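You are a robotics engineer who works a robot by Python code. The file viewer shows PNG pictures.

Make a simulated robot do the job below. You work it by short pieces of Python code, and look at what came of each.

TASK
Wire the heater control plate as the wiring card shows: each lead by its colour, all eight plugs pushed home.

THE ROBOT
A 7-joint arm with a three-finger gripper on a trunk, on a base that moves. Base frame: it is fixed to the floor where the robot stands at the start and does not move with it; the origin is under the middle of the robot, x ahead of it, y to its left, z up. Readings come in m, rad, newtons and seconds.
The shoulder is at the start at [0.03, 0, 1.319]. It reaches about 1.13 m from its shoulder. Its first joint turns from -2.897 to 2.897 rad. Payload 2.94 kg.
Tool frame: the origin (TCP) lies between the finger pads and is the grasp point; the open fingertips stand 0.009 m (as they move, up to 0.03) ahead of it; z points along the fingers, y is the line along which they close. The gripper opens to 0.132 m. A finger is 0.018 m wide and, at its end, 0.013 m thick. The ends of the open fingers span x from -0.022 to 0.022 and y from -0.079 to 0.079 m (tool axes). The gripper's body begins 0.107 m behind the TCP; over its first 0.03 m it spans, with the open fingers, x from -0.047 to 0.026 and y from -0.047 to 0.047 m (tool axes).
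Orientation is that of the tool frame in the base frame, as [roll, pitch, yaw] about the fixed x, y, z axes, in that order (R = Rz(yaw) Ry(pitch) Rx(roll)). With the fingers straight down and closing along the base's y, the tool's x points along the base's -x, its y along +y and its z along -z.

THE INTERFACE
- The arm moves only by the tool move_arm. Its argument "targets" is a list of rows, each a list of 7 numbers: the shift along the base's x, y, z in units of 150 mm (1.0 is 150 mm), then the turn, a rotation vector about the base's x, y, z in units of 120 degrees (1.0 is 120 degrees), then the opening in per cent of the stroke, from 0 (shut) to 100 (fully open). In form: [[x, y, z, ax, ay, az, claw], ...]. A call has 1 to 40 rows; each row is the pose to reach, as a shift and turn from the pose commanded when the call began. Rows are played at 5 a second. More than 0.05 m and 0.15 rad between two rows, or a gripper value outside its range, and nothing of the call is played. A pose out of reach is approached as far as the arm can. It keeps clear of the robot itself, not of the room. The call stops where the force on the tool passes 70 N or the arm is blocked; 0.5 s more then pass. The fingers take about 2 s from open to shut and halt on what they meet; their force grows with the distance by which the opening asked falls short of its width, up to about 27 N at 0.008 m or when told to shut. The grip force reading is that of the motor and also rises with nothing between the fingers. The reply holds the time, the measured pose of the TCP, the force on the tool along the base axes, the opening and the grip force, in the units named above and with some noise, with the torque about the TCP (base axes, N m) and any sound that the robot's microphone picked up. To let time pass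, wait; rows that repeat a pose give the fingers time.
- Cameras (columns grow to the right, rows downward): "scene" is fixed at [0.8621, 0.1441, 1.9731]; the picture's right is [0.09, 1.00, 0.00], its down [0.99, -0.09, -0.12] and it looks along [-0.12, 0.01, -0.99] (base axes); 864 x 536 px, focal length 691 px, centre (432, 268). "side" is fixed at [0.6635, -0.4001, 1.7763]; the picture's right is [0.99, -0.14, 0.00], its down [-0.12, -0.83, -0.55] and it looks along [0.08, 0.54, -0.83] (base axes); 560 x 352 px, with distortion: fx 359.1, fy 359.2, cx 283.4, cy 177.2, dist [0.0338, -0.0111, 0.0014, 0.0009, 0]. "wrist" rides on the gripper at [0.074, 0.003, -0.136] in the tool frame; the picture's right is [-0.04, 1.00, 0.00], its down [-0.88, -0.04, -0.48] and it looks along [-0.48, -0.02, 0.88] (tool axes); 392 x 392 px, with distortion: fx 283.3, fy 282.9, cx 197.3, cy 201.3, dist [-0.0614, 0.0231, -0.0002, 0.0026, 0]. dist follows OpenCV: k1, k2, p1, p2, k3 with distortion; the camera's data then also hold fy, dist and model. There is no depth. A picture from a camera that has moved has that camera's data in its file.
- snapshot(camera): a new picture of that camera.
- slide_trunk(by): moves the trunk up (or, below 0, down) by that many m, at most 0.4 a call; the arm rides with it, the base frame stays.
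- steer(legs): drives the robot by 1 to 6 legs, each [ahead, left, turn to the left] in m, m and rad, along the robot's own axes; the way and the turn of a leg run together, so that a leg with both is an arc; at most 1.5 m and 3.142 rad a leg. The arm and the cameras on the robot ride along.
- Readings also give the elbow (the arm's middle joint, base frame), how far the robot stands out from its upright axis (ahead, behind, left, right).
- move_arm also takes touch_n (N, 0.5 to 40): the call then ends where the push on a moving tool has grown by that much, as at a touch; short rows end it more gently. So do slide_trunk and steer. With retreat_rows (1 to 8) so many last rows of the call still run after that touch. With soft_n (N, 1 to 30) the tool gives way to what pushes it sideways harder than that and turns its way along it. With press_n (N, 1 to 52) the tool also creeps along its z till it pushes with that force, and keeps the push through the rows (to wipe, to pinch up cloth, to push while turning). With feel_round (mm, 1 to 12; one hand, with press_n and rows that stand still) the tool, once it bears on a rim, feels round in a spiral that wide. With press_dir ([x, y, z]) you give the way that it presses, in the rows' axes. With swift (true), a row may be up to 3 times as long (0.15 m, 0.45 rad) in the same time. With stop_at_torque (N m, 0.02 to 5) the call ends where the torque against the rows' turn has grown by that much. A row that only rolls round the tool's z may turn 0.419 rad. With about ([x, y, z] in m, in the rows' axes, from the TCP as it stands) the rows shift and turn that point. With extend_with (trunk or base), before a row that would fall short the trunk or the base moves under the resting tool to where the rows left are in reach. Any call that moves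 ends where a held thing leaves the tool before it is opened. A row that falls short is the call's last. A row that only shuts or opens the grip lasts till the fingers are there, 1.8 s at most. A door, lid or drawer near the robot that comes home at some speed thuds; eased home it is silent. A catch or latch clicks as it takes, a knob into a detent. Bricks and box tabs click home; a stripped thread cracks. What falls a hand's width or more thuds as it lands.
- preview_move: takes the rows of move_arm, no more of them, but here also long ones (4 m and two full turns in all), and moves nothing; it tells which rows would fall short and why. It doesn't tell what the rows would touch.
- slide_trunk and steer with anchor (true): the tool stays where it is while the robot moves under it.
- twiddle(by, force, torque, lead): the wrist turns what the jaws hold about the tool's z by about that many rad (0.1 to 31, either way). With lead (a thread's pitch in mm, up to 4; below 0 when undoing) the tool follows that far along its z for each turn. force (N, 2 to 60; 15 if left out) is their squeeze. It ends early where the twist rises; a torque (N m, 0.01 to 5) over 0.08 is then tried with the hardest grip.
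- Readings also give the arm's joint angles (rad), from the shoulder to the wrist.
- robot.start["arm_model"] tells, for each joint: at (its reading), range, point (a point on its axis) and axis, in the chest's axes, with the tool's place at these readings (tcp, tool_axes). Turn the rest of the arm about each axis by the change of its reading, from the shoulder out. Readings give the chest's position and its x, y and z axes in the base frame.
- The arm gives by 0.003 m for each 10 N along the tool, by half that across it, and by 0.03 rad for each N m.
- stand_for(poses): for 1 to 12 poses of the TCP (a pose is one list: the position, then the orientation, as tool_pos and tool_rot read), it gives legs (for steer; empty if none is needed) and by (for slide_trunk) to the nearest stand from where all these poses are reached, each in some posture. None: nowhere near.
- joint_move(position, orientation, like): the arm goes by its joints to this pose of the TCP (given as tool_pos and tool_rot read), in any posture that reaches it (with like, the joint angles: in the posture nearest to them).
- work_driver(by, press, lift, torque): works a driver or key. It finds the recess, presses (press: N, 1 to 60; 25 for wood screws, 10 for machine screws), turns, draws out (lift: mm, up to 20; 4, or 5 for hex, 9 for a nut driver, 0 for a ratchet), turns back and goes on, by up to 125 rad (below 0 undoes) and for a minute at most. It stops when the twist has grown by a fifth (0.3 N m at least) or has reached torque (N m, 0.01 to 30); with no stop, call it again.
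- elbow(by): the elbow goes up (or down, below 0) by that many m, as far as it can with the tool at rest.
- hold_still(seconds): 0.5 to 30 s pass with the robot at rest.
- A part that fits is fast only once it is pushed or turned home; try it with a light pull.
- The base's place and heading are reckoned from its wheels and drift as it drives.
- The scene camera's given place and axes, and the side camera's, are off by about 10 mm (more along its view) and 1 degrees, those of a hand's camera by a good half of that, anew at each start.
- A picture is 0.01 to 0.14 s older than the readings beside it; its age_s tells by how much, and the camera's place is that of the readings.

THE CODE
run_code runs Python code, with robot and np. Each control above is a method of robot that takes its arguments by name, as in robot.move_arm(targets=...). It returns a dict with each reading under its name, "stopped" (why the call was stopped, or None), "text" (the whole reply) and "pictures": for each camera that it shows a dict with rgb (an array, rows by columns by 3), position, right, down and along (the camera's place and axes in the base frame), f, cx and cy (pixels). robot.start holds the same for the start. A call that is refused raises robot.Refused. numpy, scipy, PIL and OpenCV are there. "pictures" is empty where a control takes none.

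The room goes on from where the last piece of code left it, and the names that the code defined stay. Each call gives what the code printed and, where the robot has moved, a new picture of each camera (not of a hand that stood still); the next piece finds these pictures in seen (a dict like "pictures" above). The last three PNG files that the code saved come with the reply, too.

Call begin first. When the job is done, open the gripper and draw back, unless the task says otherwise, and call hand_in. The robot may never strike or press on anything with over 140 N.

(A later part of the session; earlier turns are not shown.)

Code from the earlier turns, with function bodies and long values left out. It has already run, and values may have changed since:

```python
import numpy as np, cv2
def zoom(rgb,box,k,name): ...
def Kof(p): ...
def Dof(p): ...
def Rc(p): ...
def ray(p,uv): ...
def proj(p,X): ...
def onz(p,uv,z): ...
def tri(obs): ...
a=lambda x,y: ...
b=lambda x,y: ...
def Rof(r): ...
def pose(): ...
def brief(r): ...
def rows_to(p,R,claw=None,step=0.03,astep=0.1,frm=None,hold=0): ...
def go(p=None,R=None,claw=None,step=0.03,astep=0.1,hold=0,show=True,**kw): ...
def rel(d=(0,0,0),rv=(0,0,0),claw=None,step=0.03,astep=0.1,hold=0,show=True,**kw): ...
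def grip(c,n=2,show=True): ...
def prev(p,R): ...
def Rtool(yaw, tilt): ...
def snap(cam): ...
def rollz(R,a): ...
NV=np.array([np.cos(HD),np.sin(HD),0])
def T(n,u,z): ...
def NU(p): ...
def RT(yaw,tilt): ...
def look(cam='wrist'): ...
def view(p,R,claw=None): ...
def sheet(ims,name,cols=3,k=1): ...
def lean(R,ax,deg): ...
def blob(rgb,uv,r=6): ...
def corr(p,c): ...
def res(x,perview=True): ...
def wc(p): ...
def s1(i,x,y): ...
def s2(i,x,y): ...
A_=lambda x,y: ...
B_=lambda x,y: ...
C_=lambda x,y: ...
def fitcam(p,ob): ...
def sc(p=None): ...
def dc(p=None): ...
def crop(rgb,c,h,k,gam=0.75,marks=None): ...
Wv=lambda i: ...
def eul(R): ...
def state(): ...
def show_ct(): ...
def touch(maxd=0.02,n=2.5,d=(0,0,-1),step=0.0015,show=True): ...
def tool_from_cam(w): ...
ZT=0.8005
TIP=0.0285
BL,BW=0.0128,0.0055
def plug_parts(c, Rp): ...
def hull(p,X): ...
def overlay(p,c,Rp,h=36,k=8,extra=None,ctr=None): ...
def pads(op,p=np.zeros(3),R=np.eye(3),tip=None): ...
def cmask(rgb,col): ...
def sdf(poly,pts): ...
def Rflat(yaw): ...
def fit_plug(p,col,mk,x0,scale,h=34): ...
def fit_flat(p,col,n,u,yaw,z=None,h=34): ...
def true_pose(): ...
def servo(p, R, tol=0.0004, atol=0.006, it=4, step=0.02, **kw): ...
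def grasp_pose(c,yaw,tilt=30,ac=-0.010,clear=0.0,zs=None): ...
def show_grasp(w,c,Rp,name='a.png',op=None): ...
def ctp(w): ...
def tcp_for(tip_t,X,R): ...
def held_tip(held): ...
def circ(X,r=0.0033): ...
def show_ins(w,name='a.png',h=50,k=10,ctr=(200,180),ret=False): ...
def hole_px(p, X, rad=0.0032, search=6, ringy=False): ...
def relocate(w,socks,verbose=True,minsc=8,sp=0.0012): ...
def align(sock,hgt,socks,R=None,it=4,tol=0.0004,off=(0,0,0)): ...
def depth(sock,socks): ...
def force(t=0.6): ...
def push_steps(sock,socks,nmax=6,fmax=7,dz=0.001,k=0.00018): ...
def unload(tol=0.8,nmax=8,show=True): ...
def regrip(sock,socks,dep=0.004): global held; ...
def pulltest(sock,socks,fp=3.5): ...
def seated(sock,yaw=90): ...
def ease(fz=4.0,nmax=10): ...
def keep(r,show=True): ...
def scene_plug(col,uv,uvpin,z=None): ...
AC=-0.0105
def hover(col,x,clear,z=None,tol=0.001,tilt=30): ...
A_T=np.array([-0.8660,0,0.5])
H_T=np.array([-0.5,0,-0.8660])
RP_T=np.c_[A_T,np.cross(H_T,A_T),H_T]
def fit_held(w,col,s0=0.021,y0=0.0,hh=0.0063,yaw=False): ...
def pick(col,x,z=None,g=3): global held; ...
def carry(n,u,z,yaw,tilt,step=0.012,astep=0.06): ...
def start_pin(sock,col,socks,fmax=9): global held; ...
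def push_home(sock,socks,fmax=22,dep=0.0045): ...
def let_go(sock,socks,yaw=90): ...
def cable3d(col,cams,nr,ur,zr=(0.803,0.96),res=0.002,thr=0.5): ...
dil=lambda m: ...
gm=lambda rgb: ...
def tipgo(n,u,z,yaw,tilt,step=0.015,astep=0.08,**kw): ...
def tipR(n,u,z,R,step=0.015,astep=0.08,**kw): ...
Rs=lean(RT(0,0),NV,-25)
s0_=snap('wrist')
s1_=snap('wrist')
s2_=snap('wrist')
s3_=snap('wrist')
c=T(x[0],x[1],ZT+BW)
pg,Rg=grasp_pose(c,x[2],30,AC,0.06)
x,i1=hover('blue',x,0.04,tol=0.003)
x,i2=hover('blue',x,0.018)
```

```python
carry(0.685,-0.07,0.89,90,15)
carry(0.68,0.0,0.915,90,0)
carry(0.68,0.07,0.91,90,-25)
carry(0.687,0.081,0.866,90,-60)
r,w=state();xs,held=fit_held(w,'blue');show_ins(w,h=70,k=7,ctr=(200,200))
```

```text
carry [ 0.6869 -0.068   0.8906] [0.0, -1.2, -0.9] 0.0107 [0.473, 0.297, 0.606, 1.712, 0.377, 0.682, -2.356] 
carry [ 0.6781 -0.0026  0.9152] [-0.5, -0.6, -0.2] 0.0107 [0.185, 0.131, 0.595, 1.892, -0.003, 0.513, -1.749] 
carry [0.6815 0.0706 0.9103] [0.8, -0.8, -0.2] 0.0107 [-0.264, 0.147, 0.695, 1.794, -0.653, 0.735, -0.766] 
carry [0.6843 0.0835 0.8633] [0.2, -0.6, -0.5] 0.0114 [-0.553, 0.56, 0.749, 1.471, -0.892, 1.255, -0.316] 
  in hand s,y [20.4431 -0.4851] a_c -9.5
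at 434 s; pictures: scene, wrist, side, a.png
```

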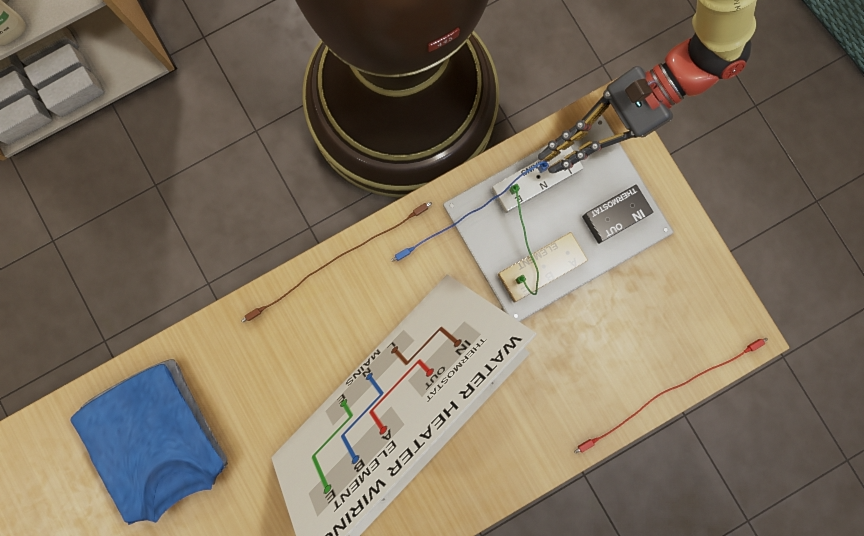

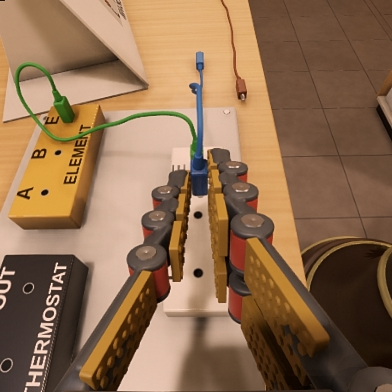

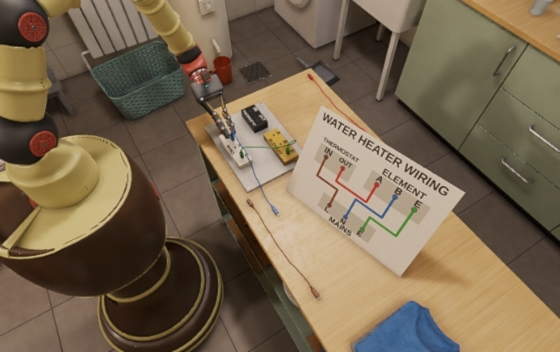

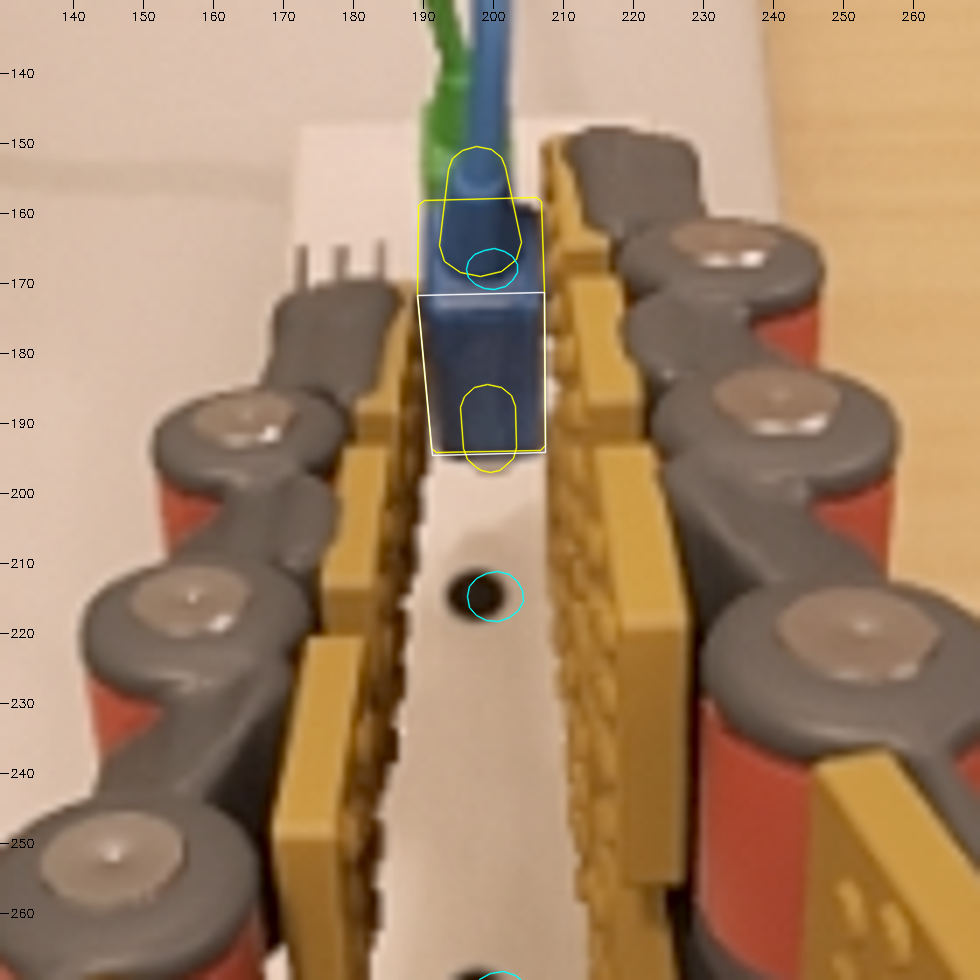

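```python
def set_held(s,y=-0.00046):
    global held
    held=(np.array([0.022,y,TIP])+H_T*0.0063+A_T*s,RP_T)
def start_pin(sock,col,socks,fmax=9):
    align(sock,0.016,[sock]+socks,tol=0.0008)
    w0=align(sock,0.008,[sock]+socks,tol=0.0004,it=5)
    touch(0.012,n=3.0,step=0.0007)
    w1=depth(sock,socks)
    w2=push_steps(sock,socks,8,fmax=fmax,dz=0.0013)
    sheet([show_ins(q,h=40,k=8,ret=True) for q in(w0,w1,w2)],'a.png',3)
set_held(0.0215)
start_pin('N','blue',['L'])
```

```text
N [197.8 214.6] [-2.6  0. ] 113
   L [197.9 272.6] [-3.2  0. ] 119
err [-2.293   1.1973 14.1775]
err [ 0.943  -1.4211  0.8781]
err [-0.2695 -0.4819 -0.0319]
   N [199.8 207.6] [-2.1 -0. ] 102
   L [200.4 268.7] [-2.4  0.1] 106
err [-0.2767 -0.483   7.9635]
err [-0.016   0.5109 -0.0746]
err [-0.0111  0.5047 -0.0463]
err [ 0.0562 -0.2663  0.0724]
touch [0.688  0.1115 0.8735] [-1.36, 0.91, 0.9] [0.01, 0.05, -0.05]
tip rel socket mm [ 0.1 -0.3 -1.9] finger clear 4.5 F [-0.8  1.8  2.1] open 0.0113 19.4
[0.6882 0.1108 0.8732] tip rel socket mm [-0.1  0.1 -1.8] finger clear 4.5 F [ 0.6 -0.6  2.4] open 0.0113 19.2
[0.6883 0.1108 0.8727] tip rel socket mm [-0.1  0.3 -1.4] finger clear 4.8 F [-0.9 -0.7  4.2] open 0.0113 20.1
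[0.688  0.1113 0.8713] tip rel socket mm [-0.  -0.3 -4. ] finger clear 2.3 F [-1.   1.5  5.2] open 0.0113 19.0
[0.6878 0.1122 0.8703] tip rel socket mm [ 0.1  0.1 -4. ] finger clear 2.2 F [-0.  -1.1  6.7] open 0.0113 19.3
[0.6873 0.1115 0.87  ] tip rel socket mm [-0.   0.3 -4.3] finger clear 1.9 F [-1.   0.7  9.4] open 0.0113 19.2
at 452 s; pictures: scene, wrist, side, a.png
```

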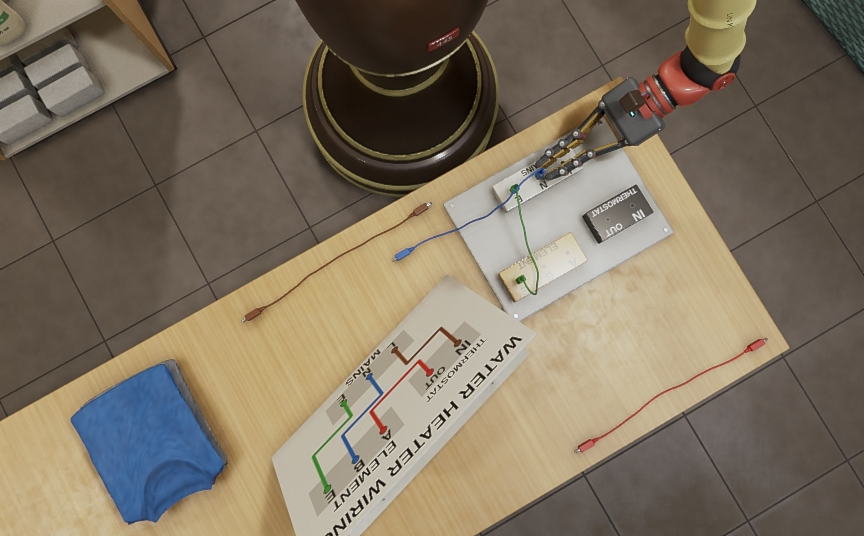

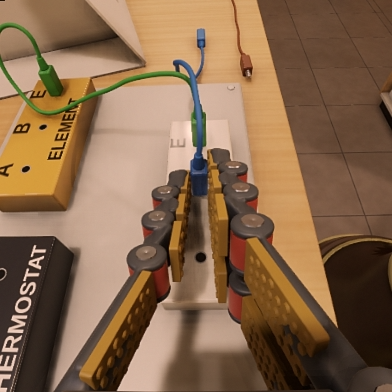

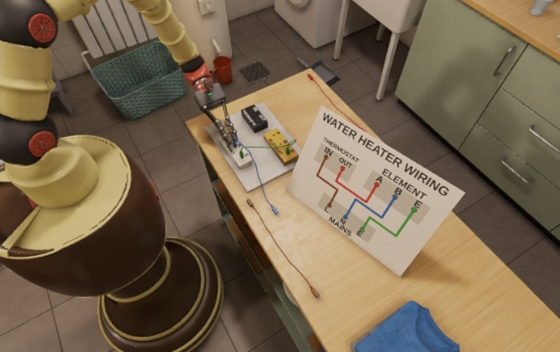

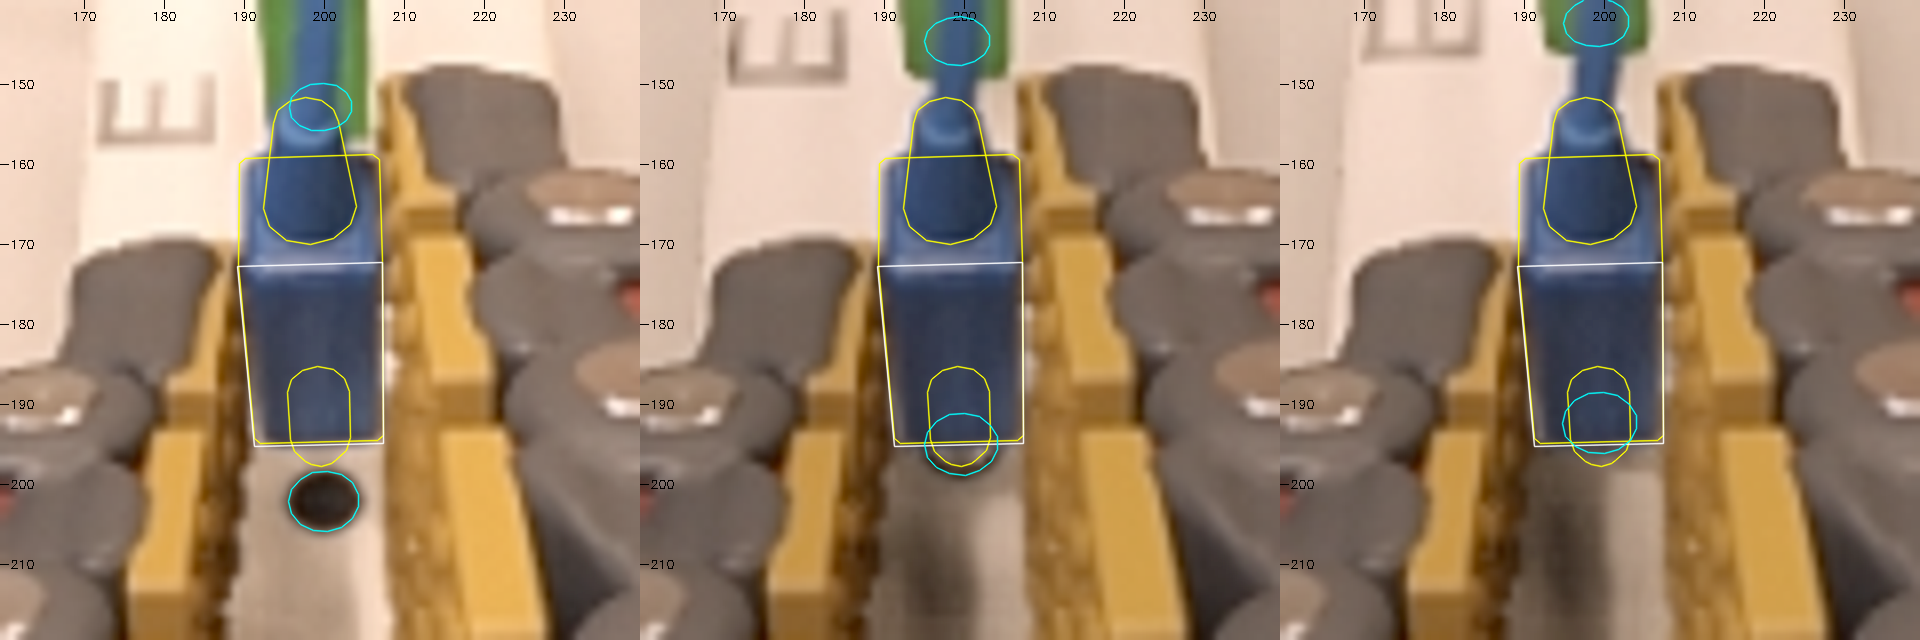

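```python
push_home('N',['L'])
let_go('N',['L'])
```

```text
eased [1.07 0.44 2.45]
tip rel socket mm [-1.2 -0.6 -6.9] finger clear -0.5 F [-0.2 -0.3 -0.2] open 0.0182 0.1
  regrip err [-1.2 13.2 -9.7]
  regrip err [0.1 0.1 1.5]
  regrip err [-0.4  0.   0.9]
tip rel socket mm [ 0.4  0.1 -3.5] finger clear 11.0 F [-0.1 -1.6  2.5] open 0.0109 26.8
[0.6879 0.0972 0.8776] tip rel socket mm [ 0.5 -0.2 -4.8] finger clear 9.7 F [-0.9 -0.9  6.4] open 0.0109 26.9
[0.6874 0.0963 0.8772] tip rel socket mm [ 0.4 -0.4 -7.1] finger clear 7.4 F [-1.5 -0.9  7.6] open 0.0109 26.6
   >> heard: snap
   >> heard: snap
[0.6881 0.0964 0.8751] tip rel socket mm [ 0.4 -0.7 -9.8] finger clear 4.8 F [-0.8  0.7  7.8] open 0.0109 26.6
[0.6881 0.0966 0.8738] tip rel socket mm [ 0.4 -0.4 -9.5] finger clear 5.0 F [-0.8  0.3 10.6] open 0.0115 26.8
[0.6881 0.0967 0.8737] tip rel socket mm [ 0.3 -0.4 -9.6] finger clear 4.9 F [ 1.5 -2.  16.2] open 0.0115 26.9
[0.6882 0.0967 0.8737] tip rel socket mm [ 0.2 -0.3 -9.2] finger clear 5.3 F [-1.5 -1.9 22.8] open 0.0115 27.0
eased [1.28 0.34 3.61]
   L [198.1 241.9] [-2.   0.1] 148
at 473 s; pictures: scene, wrist, side, b.png, a.png
```

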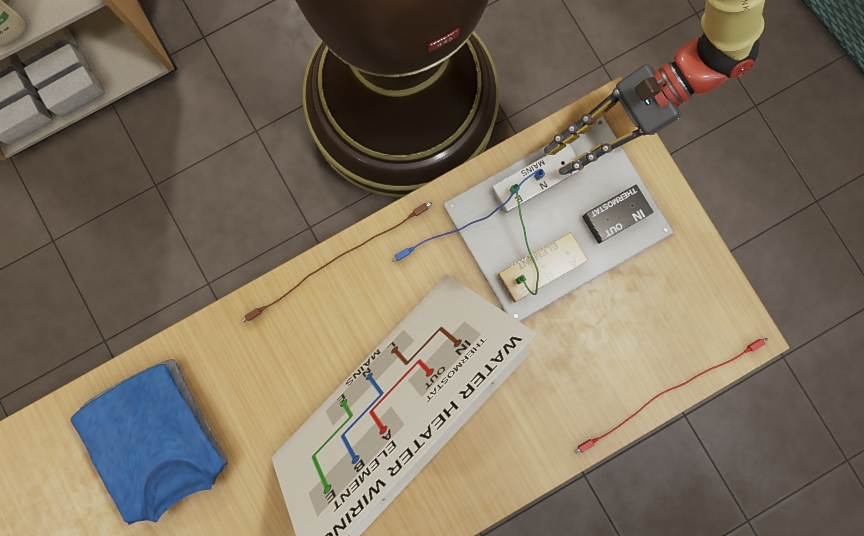

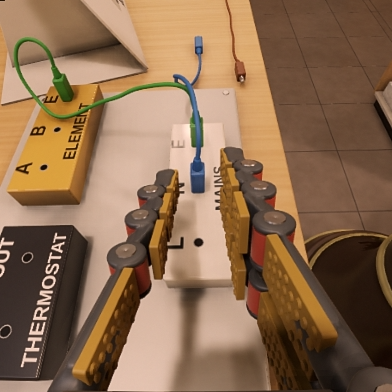

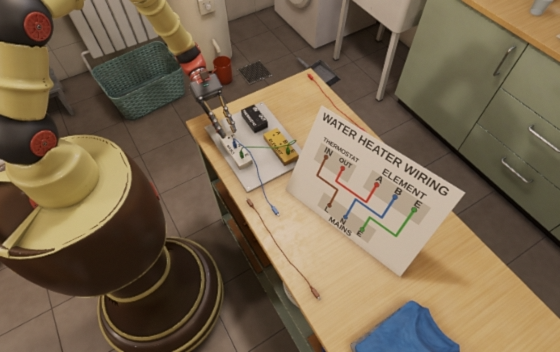

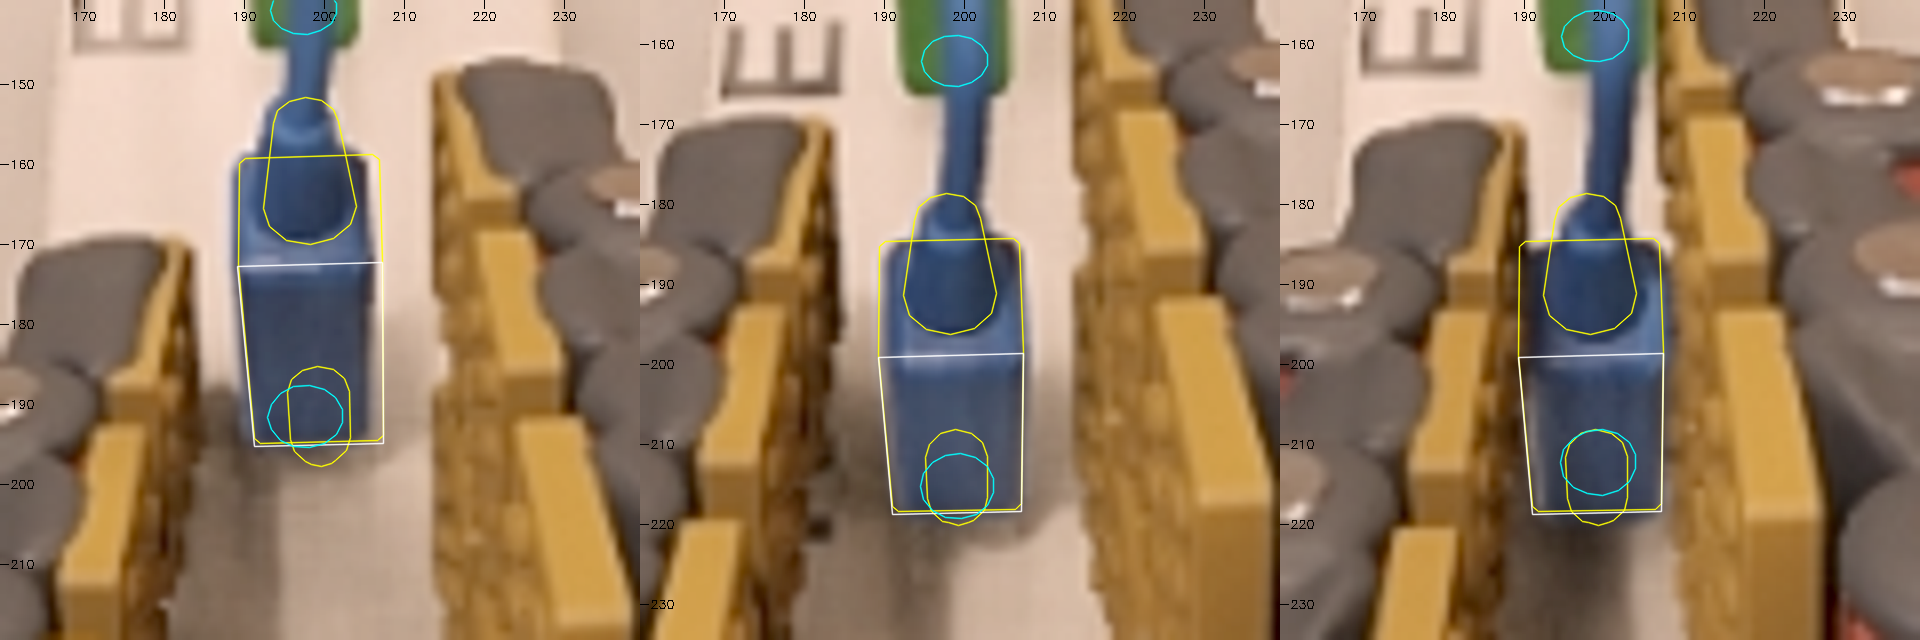

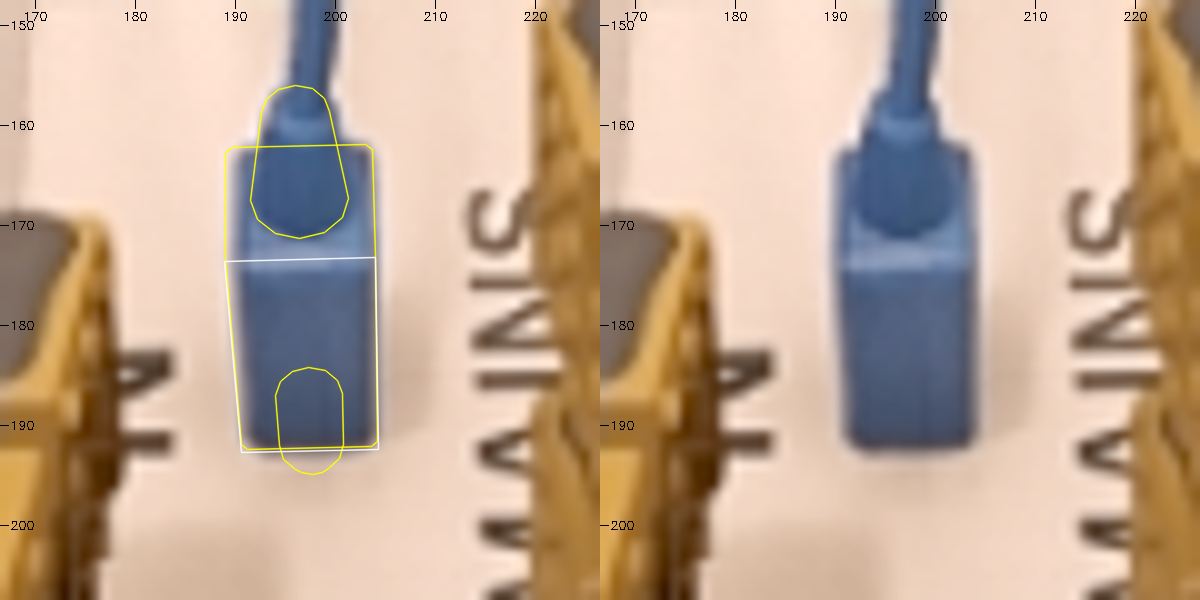

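```python
rel((0,0,0.06),show=False)
go(T(0.71,0.08,1.02),RT(60,0),claw=17,show=False)
go(T(0.70,-0.03,1.02),RT(-30,0),show=False)
x=scene_plug('blue',(404,254),(393,260))
c=T(x[0],x[1],ZT+BW);pg,Rg=grasp_pose(c,x[2],30,AC,0.06);print(prev(pg,Rg))
go(T(x[0],x[1]+0.02,0.99),RT(x[2],10),show=False)
go(pg,Rg)
x,i1=hover('blue',x,0.04,tol=0.003)
x,i2=hover('blue',x,0.018)
sheet([i1,i2],'a.png',2)
```

```text
scene [ 0.6864 -0.1797  0.806 ] [  0.6846  -0.1824 -89.2051]
every row is in reach
t 485.2 pos [0.6909, 0.1271, 0.8968] rot [-3.141, 0.521, 2.0] F [0.0, 0.9, -0.1] T [-0.01, -0.01, 0.0] open 0.0221 g 0.0 q [0.206, 0.084, 1.063, 1.538, -1.042, 0.599, 2.279]  
hover 0.04 fit [  0.6847  -0.1816 -89.1932]
hover 0.018 fit [  0.6843  -0.182  -89.1408]
at 491 s; pictures: scene, wrist, side, a.png
```

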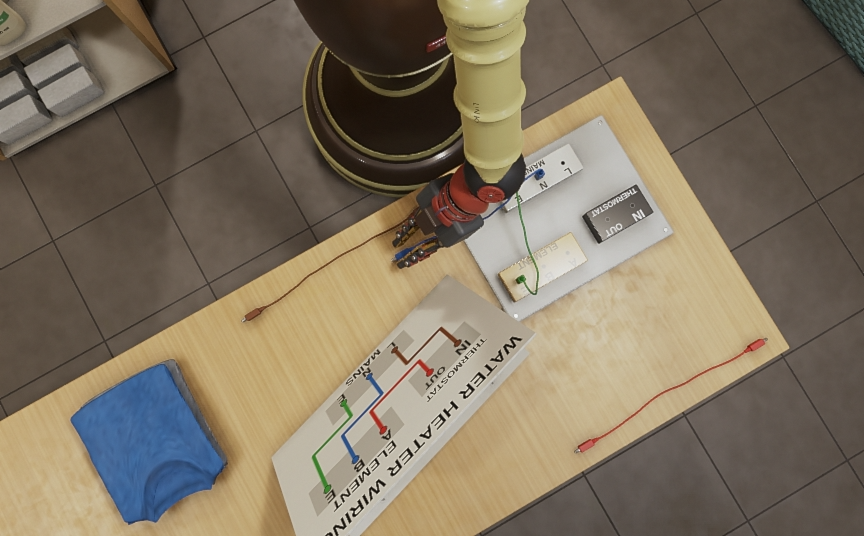

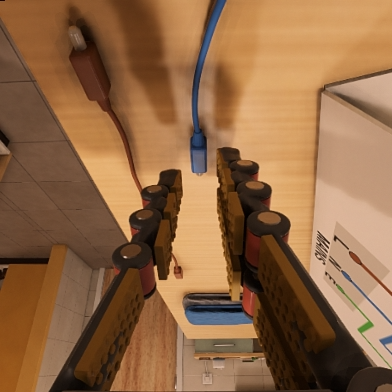

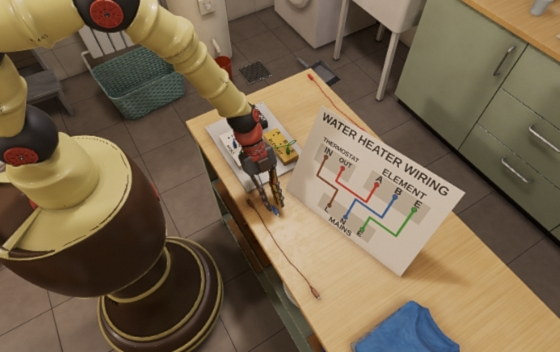

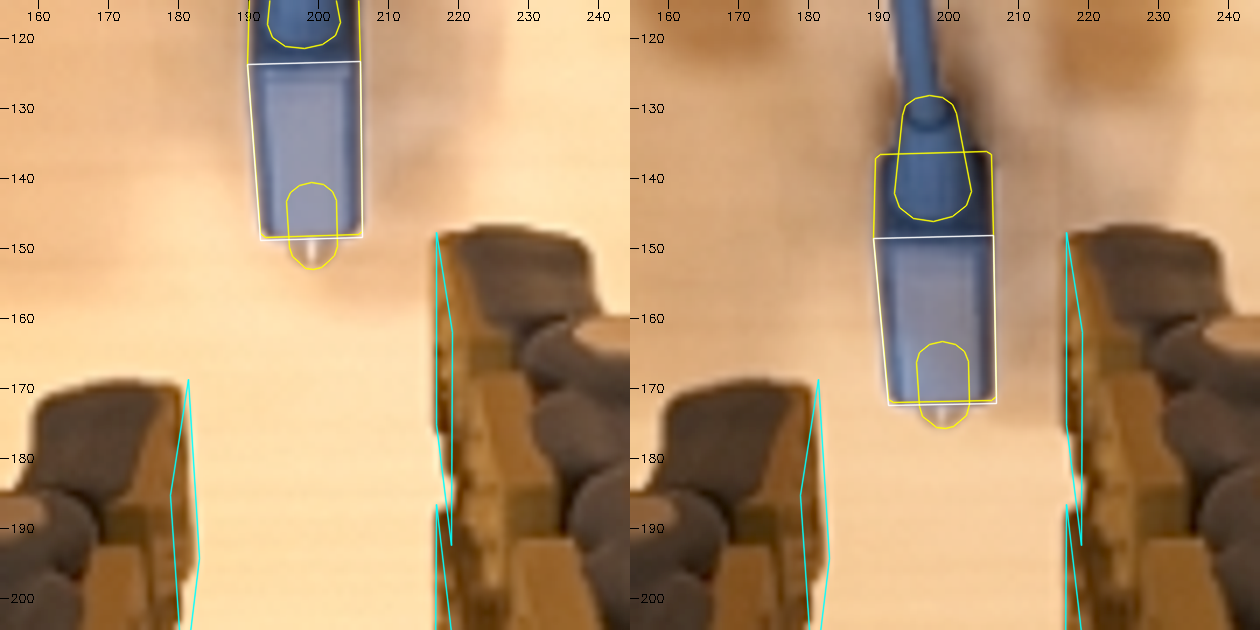

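```python
pick('blue',x)
```

```text
hover 0.0035 fit [  0.6859  -0.1801 -88.2686]
touch [ 0.6839 -0.1661  0.8364] [0.04, -0.36, 0.55] [0.01, -0.02, -0.03]
  in hand s,y [ 18.0384   0.3115 734.3845] a_c -7.1
touch [ 0.6847 -0.1643  0.8355] [0.2, 0.58, 1.19] [0.07, -0.02, 0.02]
  in hand s,y [ 21.7637  -0.1182 209.4272] a_c -10.9
t 503.2 pos [0.6939, 0.1276, 0.8362] rot [3.139, 0.523, 1.997] F [-0.4, 1.3, 0.4] T [0.03, -0.03, -0.01] open 0.0112 g 19.5 q [0.201, 0.175, 1.168, 1.412, -1.138, 0.567, 2.4]  
  in hand s,y [21.8223 -0.3787] a_c -10.9
  in hand s,y [22.2622 -0.3785] a_c -11.4
t 505.3 pos [0.6927, 0.129, 0.8517] rot [3.139, 0.523, 1.995] F [0.5, 0.3, -1.0] T [-0.02, 0.02, 0.03] open 0.0112 g 19.8 q [0.201, 0.148, 1.148, 1.44, -1.112, 0.574, 2.368]
at 505 s; pictures: scene, wrist, side, a.png
```

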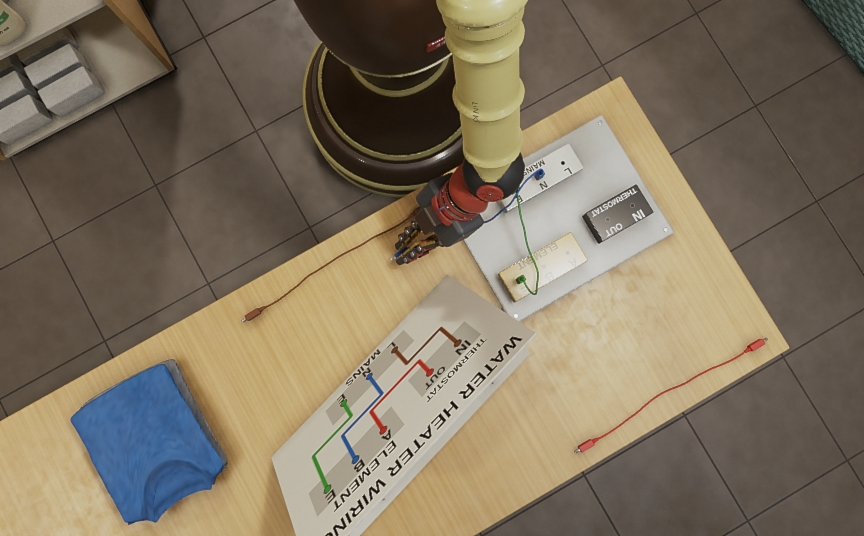

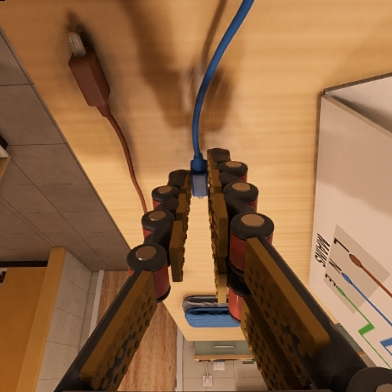

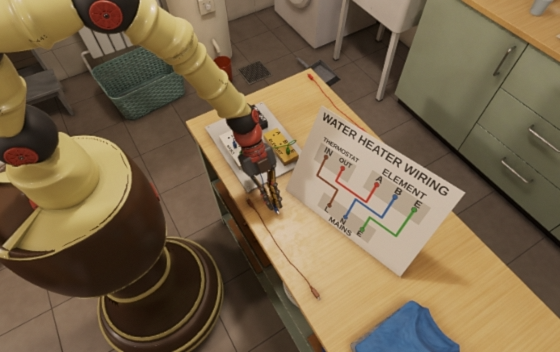

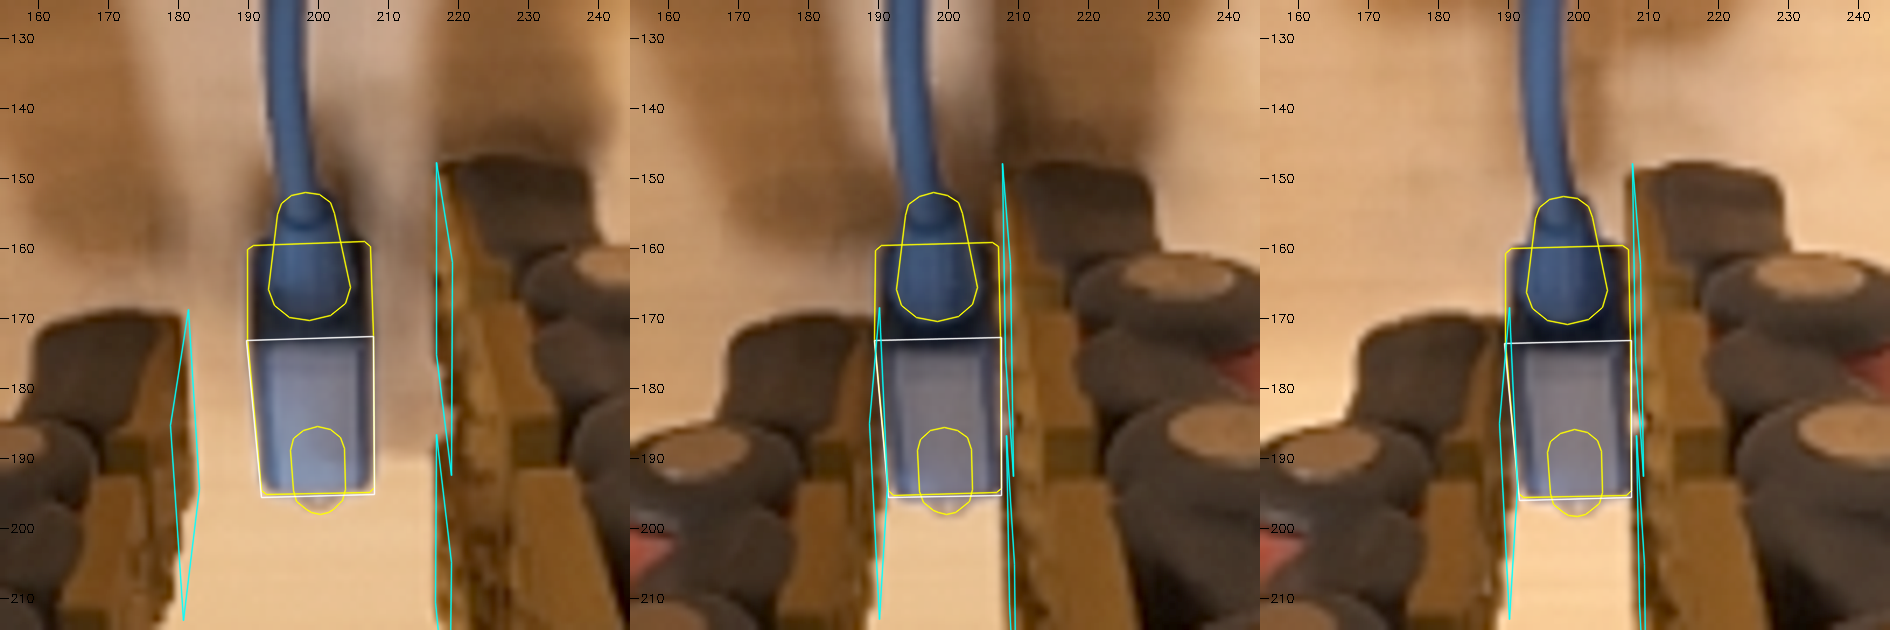

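```python
set_held(0.0219,-0.0004)
carry(0.69,-0.15,0.88,-85,20)
carry(0.72,-0.07,0.97,-50,10);s1_=snap('side')
carry(0.77,-0.01,0.99,0,5);s2_=snap('side')
carry(0.80,0.02,0.97,50,-10);s3_=snap('side')
carry(0.823,0.025,0.92,90,-40);s4_=snap('side')
carry(0.823,0.0125,0.868,90,-60)
sheet([q['rgb'][20:220,150:350] for q in(s1_,s2_,s3_,s4_)],'b.png',4,2.3)
r,w=state();fit_held(w,'blue');show_ins(w,h=70,k=7,ctr=(200,200))
```

```text
carry [ 0.6895 -0.151   0.8803] [-0.1, -0.2, 0.0] 0.0112 [0.19, 0.073, 0.929, 1.658, -0.764, 0.503, 1.972] 
carry [ 0.7196 -0.0683  0.9698] [0.5, -0.4, 0.1] 0.0107 [0.173, 0.019, 0.606, 1.888, -0.22, 0.496, 0.89] 
carry [ 0.7694 -0.0114  0.988 ] [-0.5, -0.3, 0.1] 0.0112 [0.145, 0.115, 0.518, 1.785, 0.012, 0.635, -0.152] 
carry [0.8014 0.0193 0.9713] [-0.3, 0.2, -0.6] 0.0112 [0.031, 0.349, 0.44, 1.553, -0.164, 0.909, -0.799] 
carry [0.8228 0.0257 0.9197] [-1.6, 0.1, 0.5] 0.0112 [-0.248, 0.525, 0.499, 1.471, -0.824, 1.023, -0.744] 
carry [0.8219 0.0124 0.869 ] [-0.5, -0.2, -1.0] 0.0112 [-0.342, 0.775, 0.534, 1.312, -1.018, 1.274, -0.503] 
  in hand s,y [21.4694 -0.4173] a_c -10.6
at 524 s; pictures: scene, wrist, side, b.png, a.png
```

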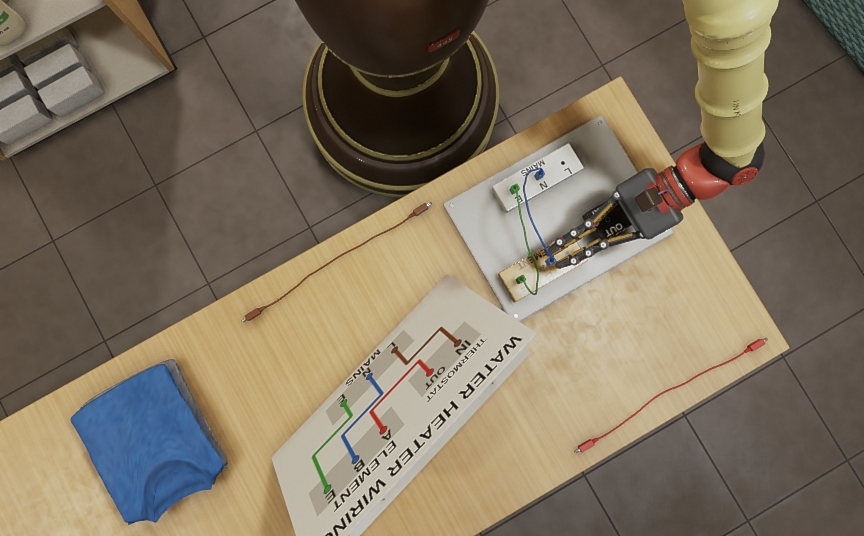

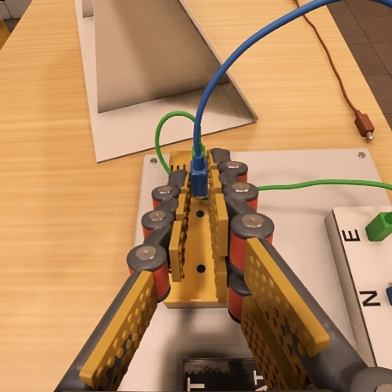

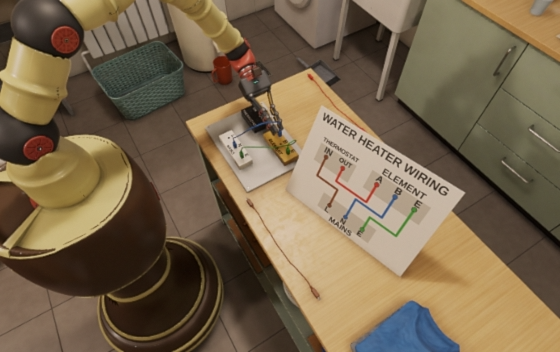

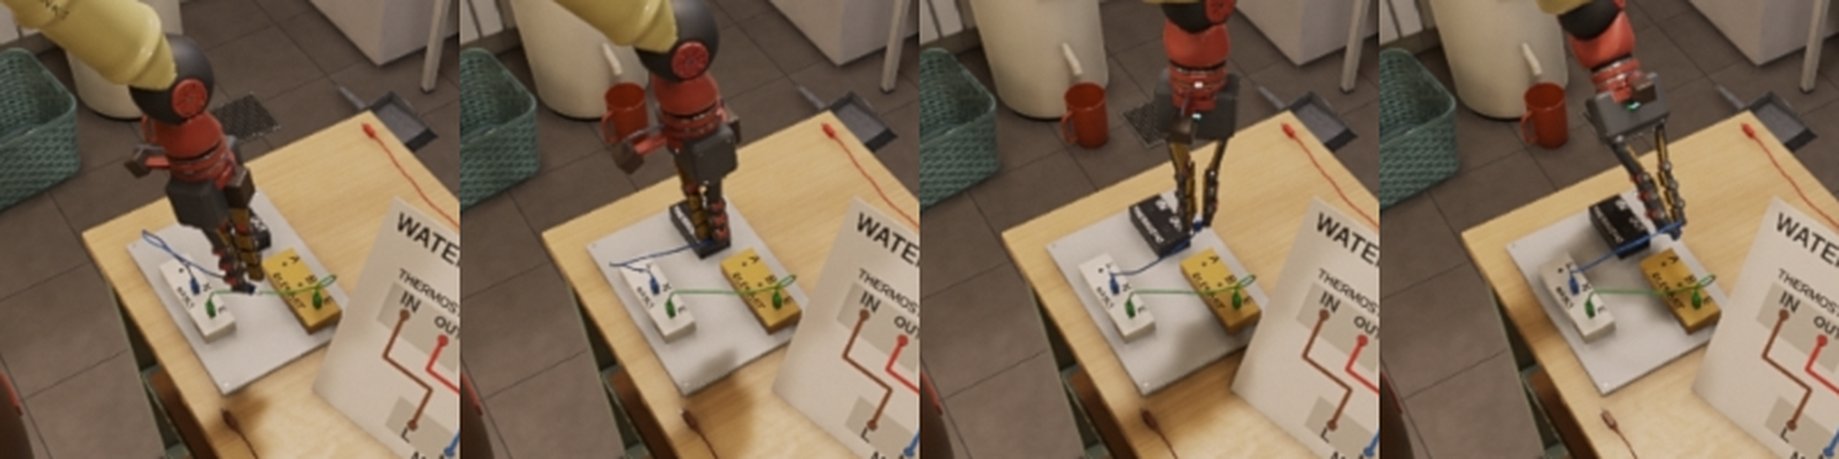

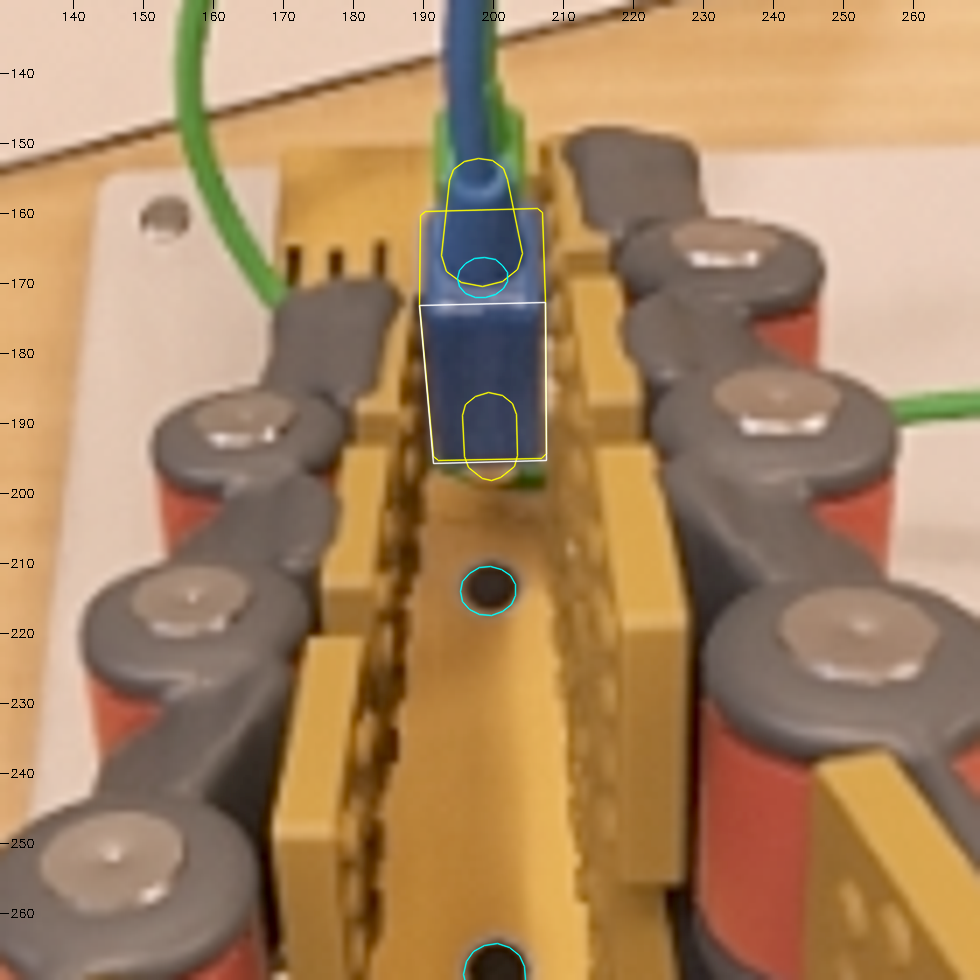

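```python
start_pin('B','blue',['A'])
```

```text
B [199.7 213.5] [ 0.6 -0.4] 62
   A [200.5 268.2] [ 0.5 -0.4] 79
err [-0.8966  2.9149 15.5691]
err [ 1.1389 -0.2831 -0.3745]
err [-0.29    0.0256  0.1284]
   B [200.  207.4] [-0.8  0.4] 58
   A [200.9 265.3] [-1.   0.2] 80
err [-0.2815  0.0497  8.1503]
err [ 0.0724 -0.522  -0.5126]
err [-0.3129  0.2722  0.2434]
err [0.2828 0.3819 0.6546]
err [-0.5102  0.0265 -0.1846]
err [0.0287 0.0253 0.0291]
touch [0.8232 0.0397 0.8748] [-1.87, -0.87, 2.15] [-0.05, 0.01, -0.06]
tip rel socket mm [ 0.5 -0.1 -1.1] finger clear 5.7 F [-1.9 -0.8  2.3] open 0.0109 19.6
[0.823  0.0396 0.8749] tip rel socket mm [ 0.5 -0.3 -2. ] finger clear 4.9 F [ 0.4 -0.7  1.9] open 0.011 19.4
[0.8216 0.0408 0.8742] tip rel socket mm [ 0.5 -0.2 -2.3] finger clear 4.5 F [-0.1  1.6  4.6] open 0.0112 19.6
[0.8224 0.0401 0.8729] tip rel socket mm [ 0.6 -0.  -2.9] finger clear 3.8 F [0.4 0.4 5.4] open 0.0111 19.7
[0.823  0.0396 0.8731] tip rel socket mm [ 0.5  0.1 -3.9] finger clear 2.8 F [-0.5 -0.4  6.9] open 0.0112 19.7
[0.8219 0.0408 0.8725] tip rel socket mm [ 0.6  0.2 -4.3] finger clear 2.4 F [-0.2 -0.5  8.7] open 0.0112 19.5
[0.822  0.0409 0.8723] tip rel socket mm [ 0.7  0.2 -4.5] finger clear 2.2 F [-0.9 -0.1  9.6] open 0.0112 19.6
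at 544 s; pictures: scene, wrist, side, a.png
```

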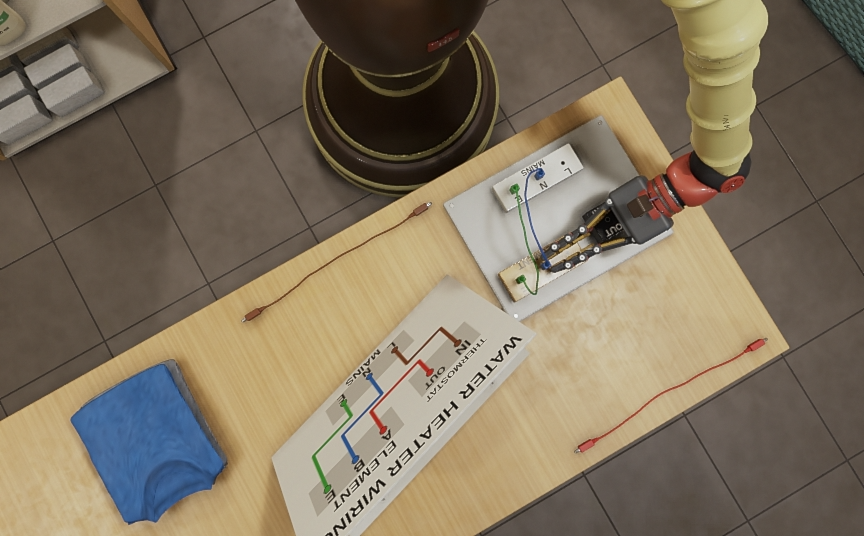

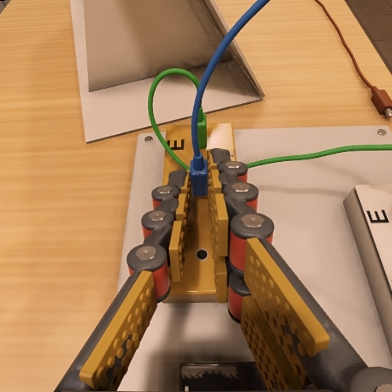

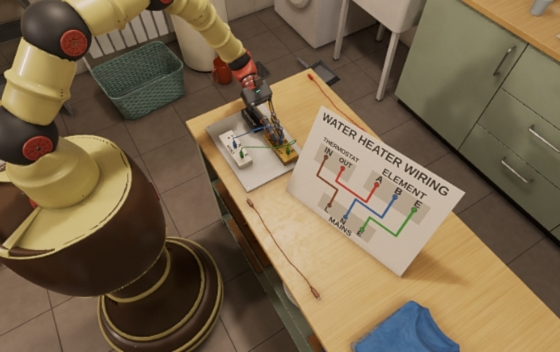

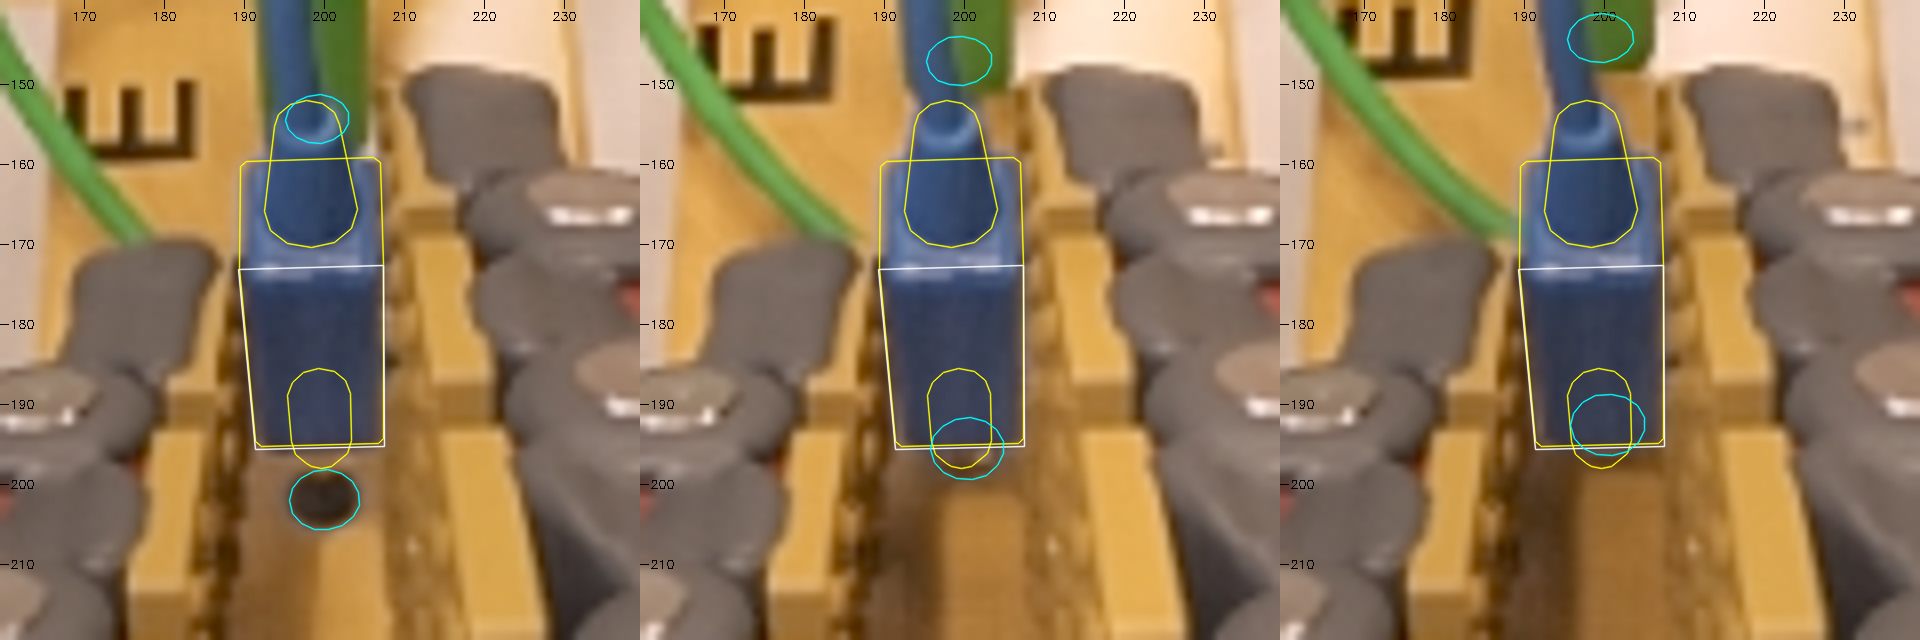

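```python
push_home('B',['A'])
let_go('B',['A'])
```

```text
eased [ 2.03  1.22 -0.69]
tip rel socket mm [-0.2 -0.4 -5.3] finger clear 1.6 F [ 0.1 -0.3 -0.1] open 0.018 0.1
  regrip err [-0.2 13.3 -7.6]
  regrip err [-0.1  0.1  0.5]
tip rel socket mm [ 0.4  0.1 -3.4] finger clear 10.8 F [-0.4 -0.3  0.4] open 0.011 27.1
[0.8229 0.0259 0.8793] tip rel socket mm [ 0.4  0.2 -3.4] finger clear 10.8 F [-1.5  1.2  4.3] open 0.011 27.2
[0.823  0.026  0.8792] tip rel socket mm [ 0.3 -0.  -3.6] finger clear 10.6 F [-2.8  1.2  9.3] open 0.011 27.1
   >> heard: snap
   >> heard: snap
[0.8221 0.0268 0.878 ] tip rel socket mm [ 0.4 -0.4 -8.4] finger clear 5.8 F [-0.8 -0.1  7.1] open 0.011 27.1
[0.8226 0.0266 0.8756] tip rel socket mm [ 0.3  0.2 -7.6] finger clear 6.6 F [-0.3 -0.2  8.8] open 0.011 27.4
[0.8227 0.0267 0.8756] tip rel socket mm [ 0.2  0.2 -7.6] finger clear 6.5 F [-0.9 -1.2 12.4] open 0.011 27.2
[0.8227 0.0268 0.8755] tip rel socket mm [ 0.3  0.1 -8. ] finger clear 6.1 F [-2.1 -1.6 18.8] open 0.011 26.8
[0.8228 0.0269 0.8755] tip rel socket mm [ 0.4  0.1 -8.1] finger clear 6.1 F [-2.7 -0.7 23.9] open 0.011 26.8
eased [0.55 0.75 4.25]
   A [199.4 238.8] [ 0.4 -0.5] 123
at 567 s; pictures: scene, wrist, side, b.png, a.png
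```

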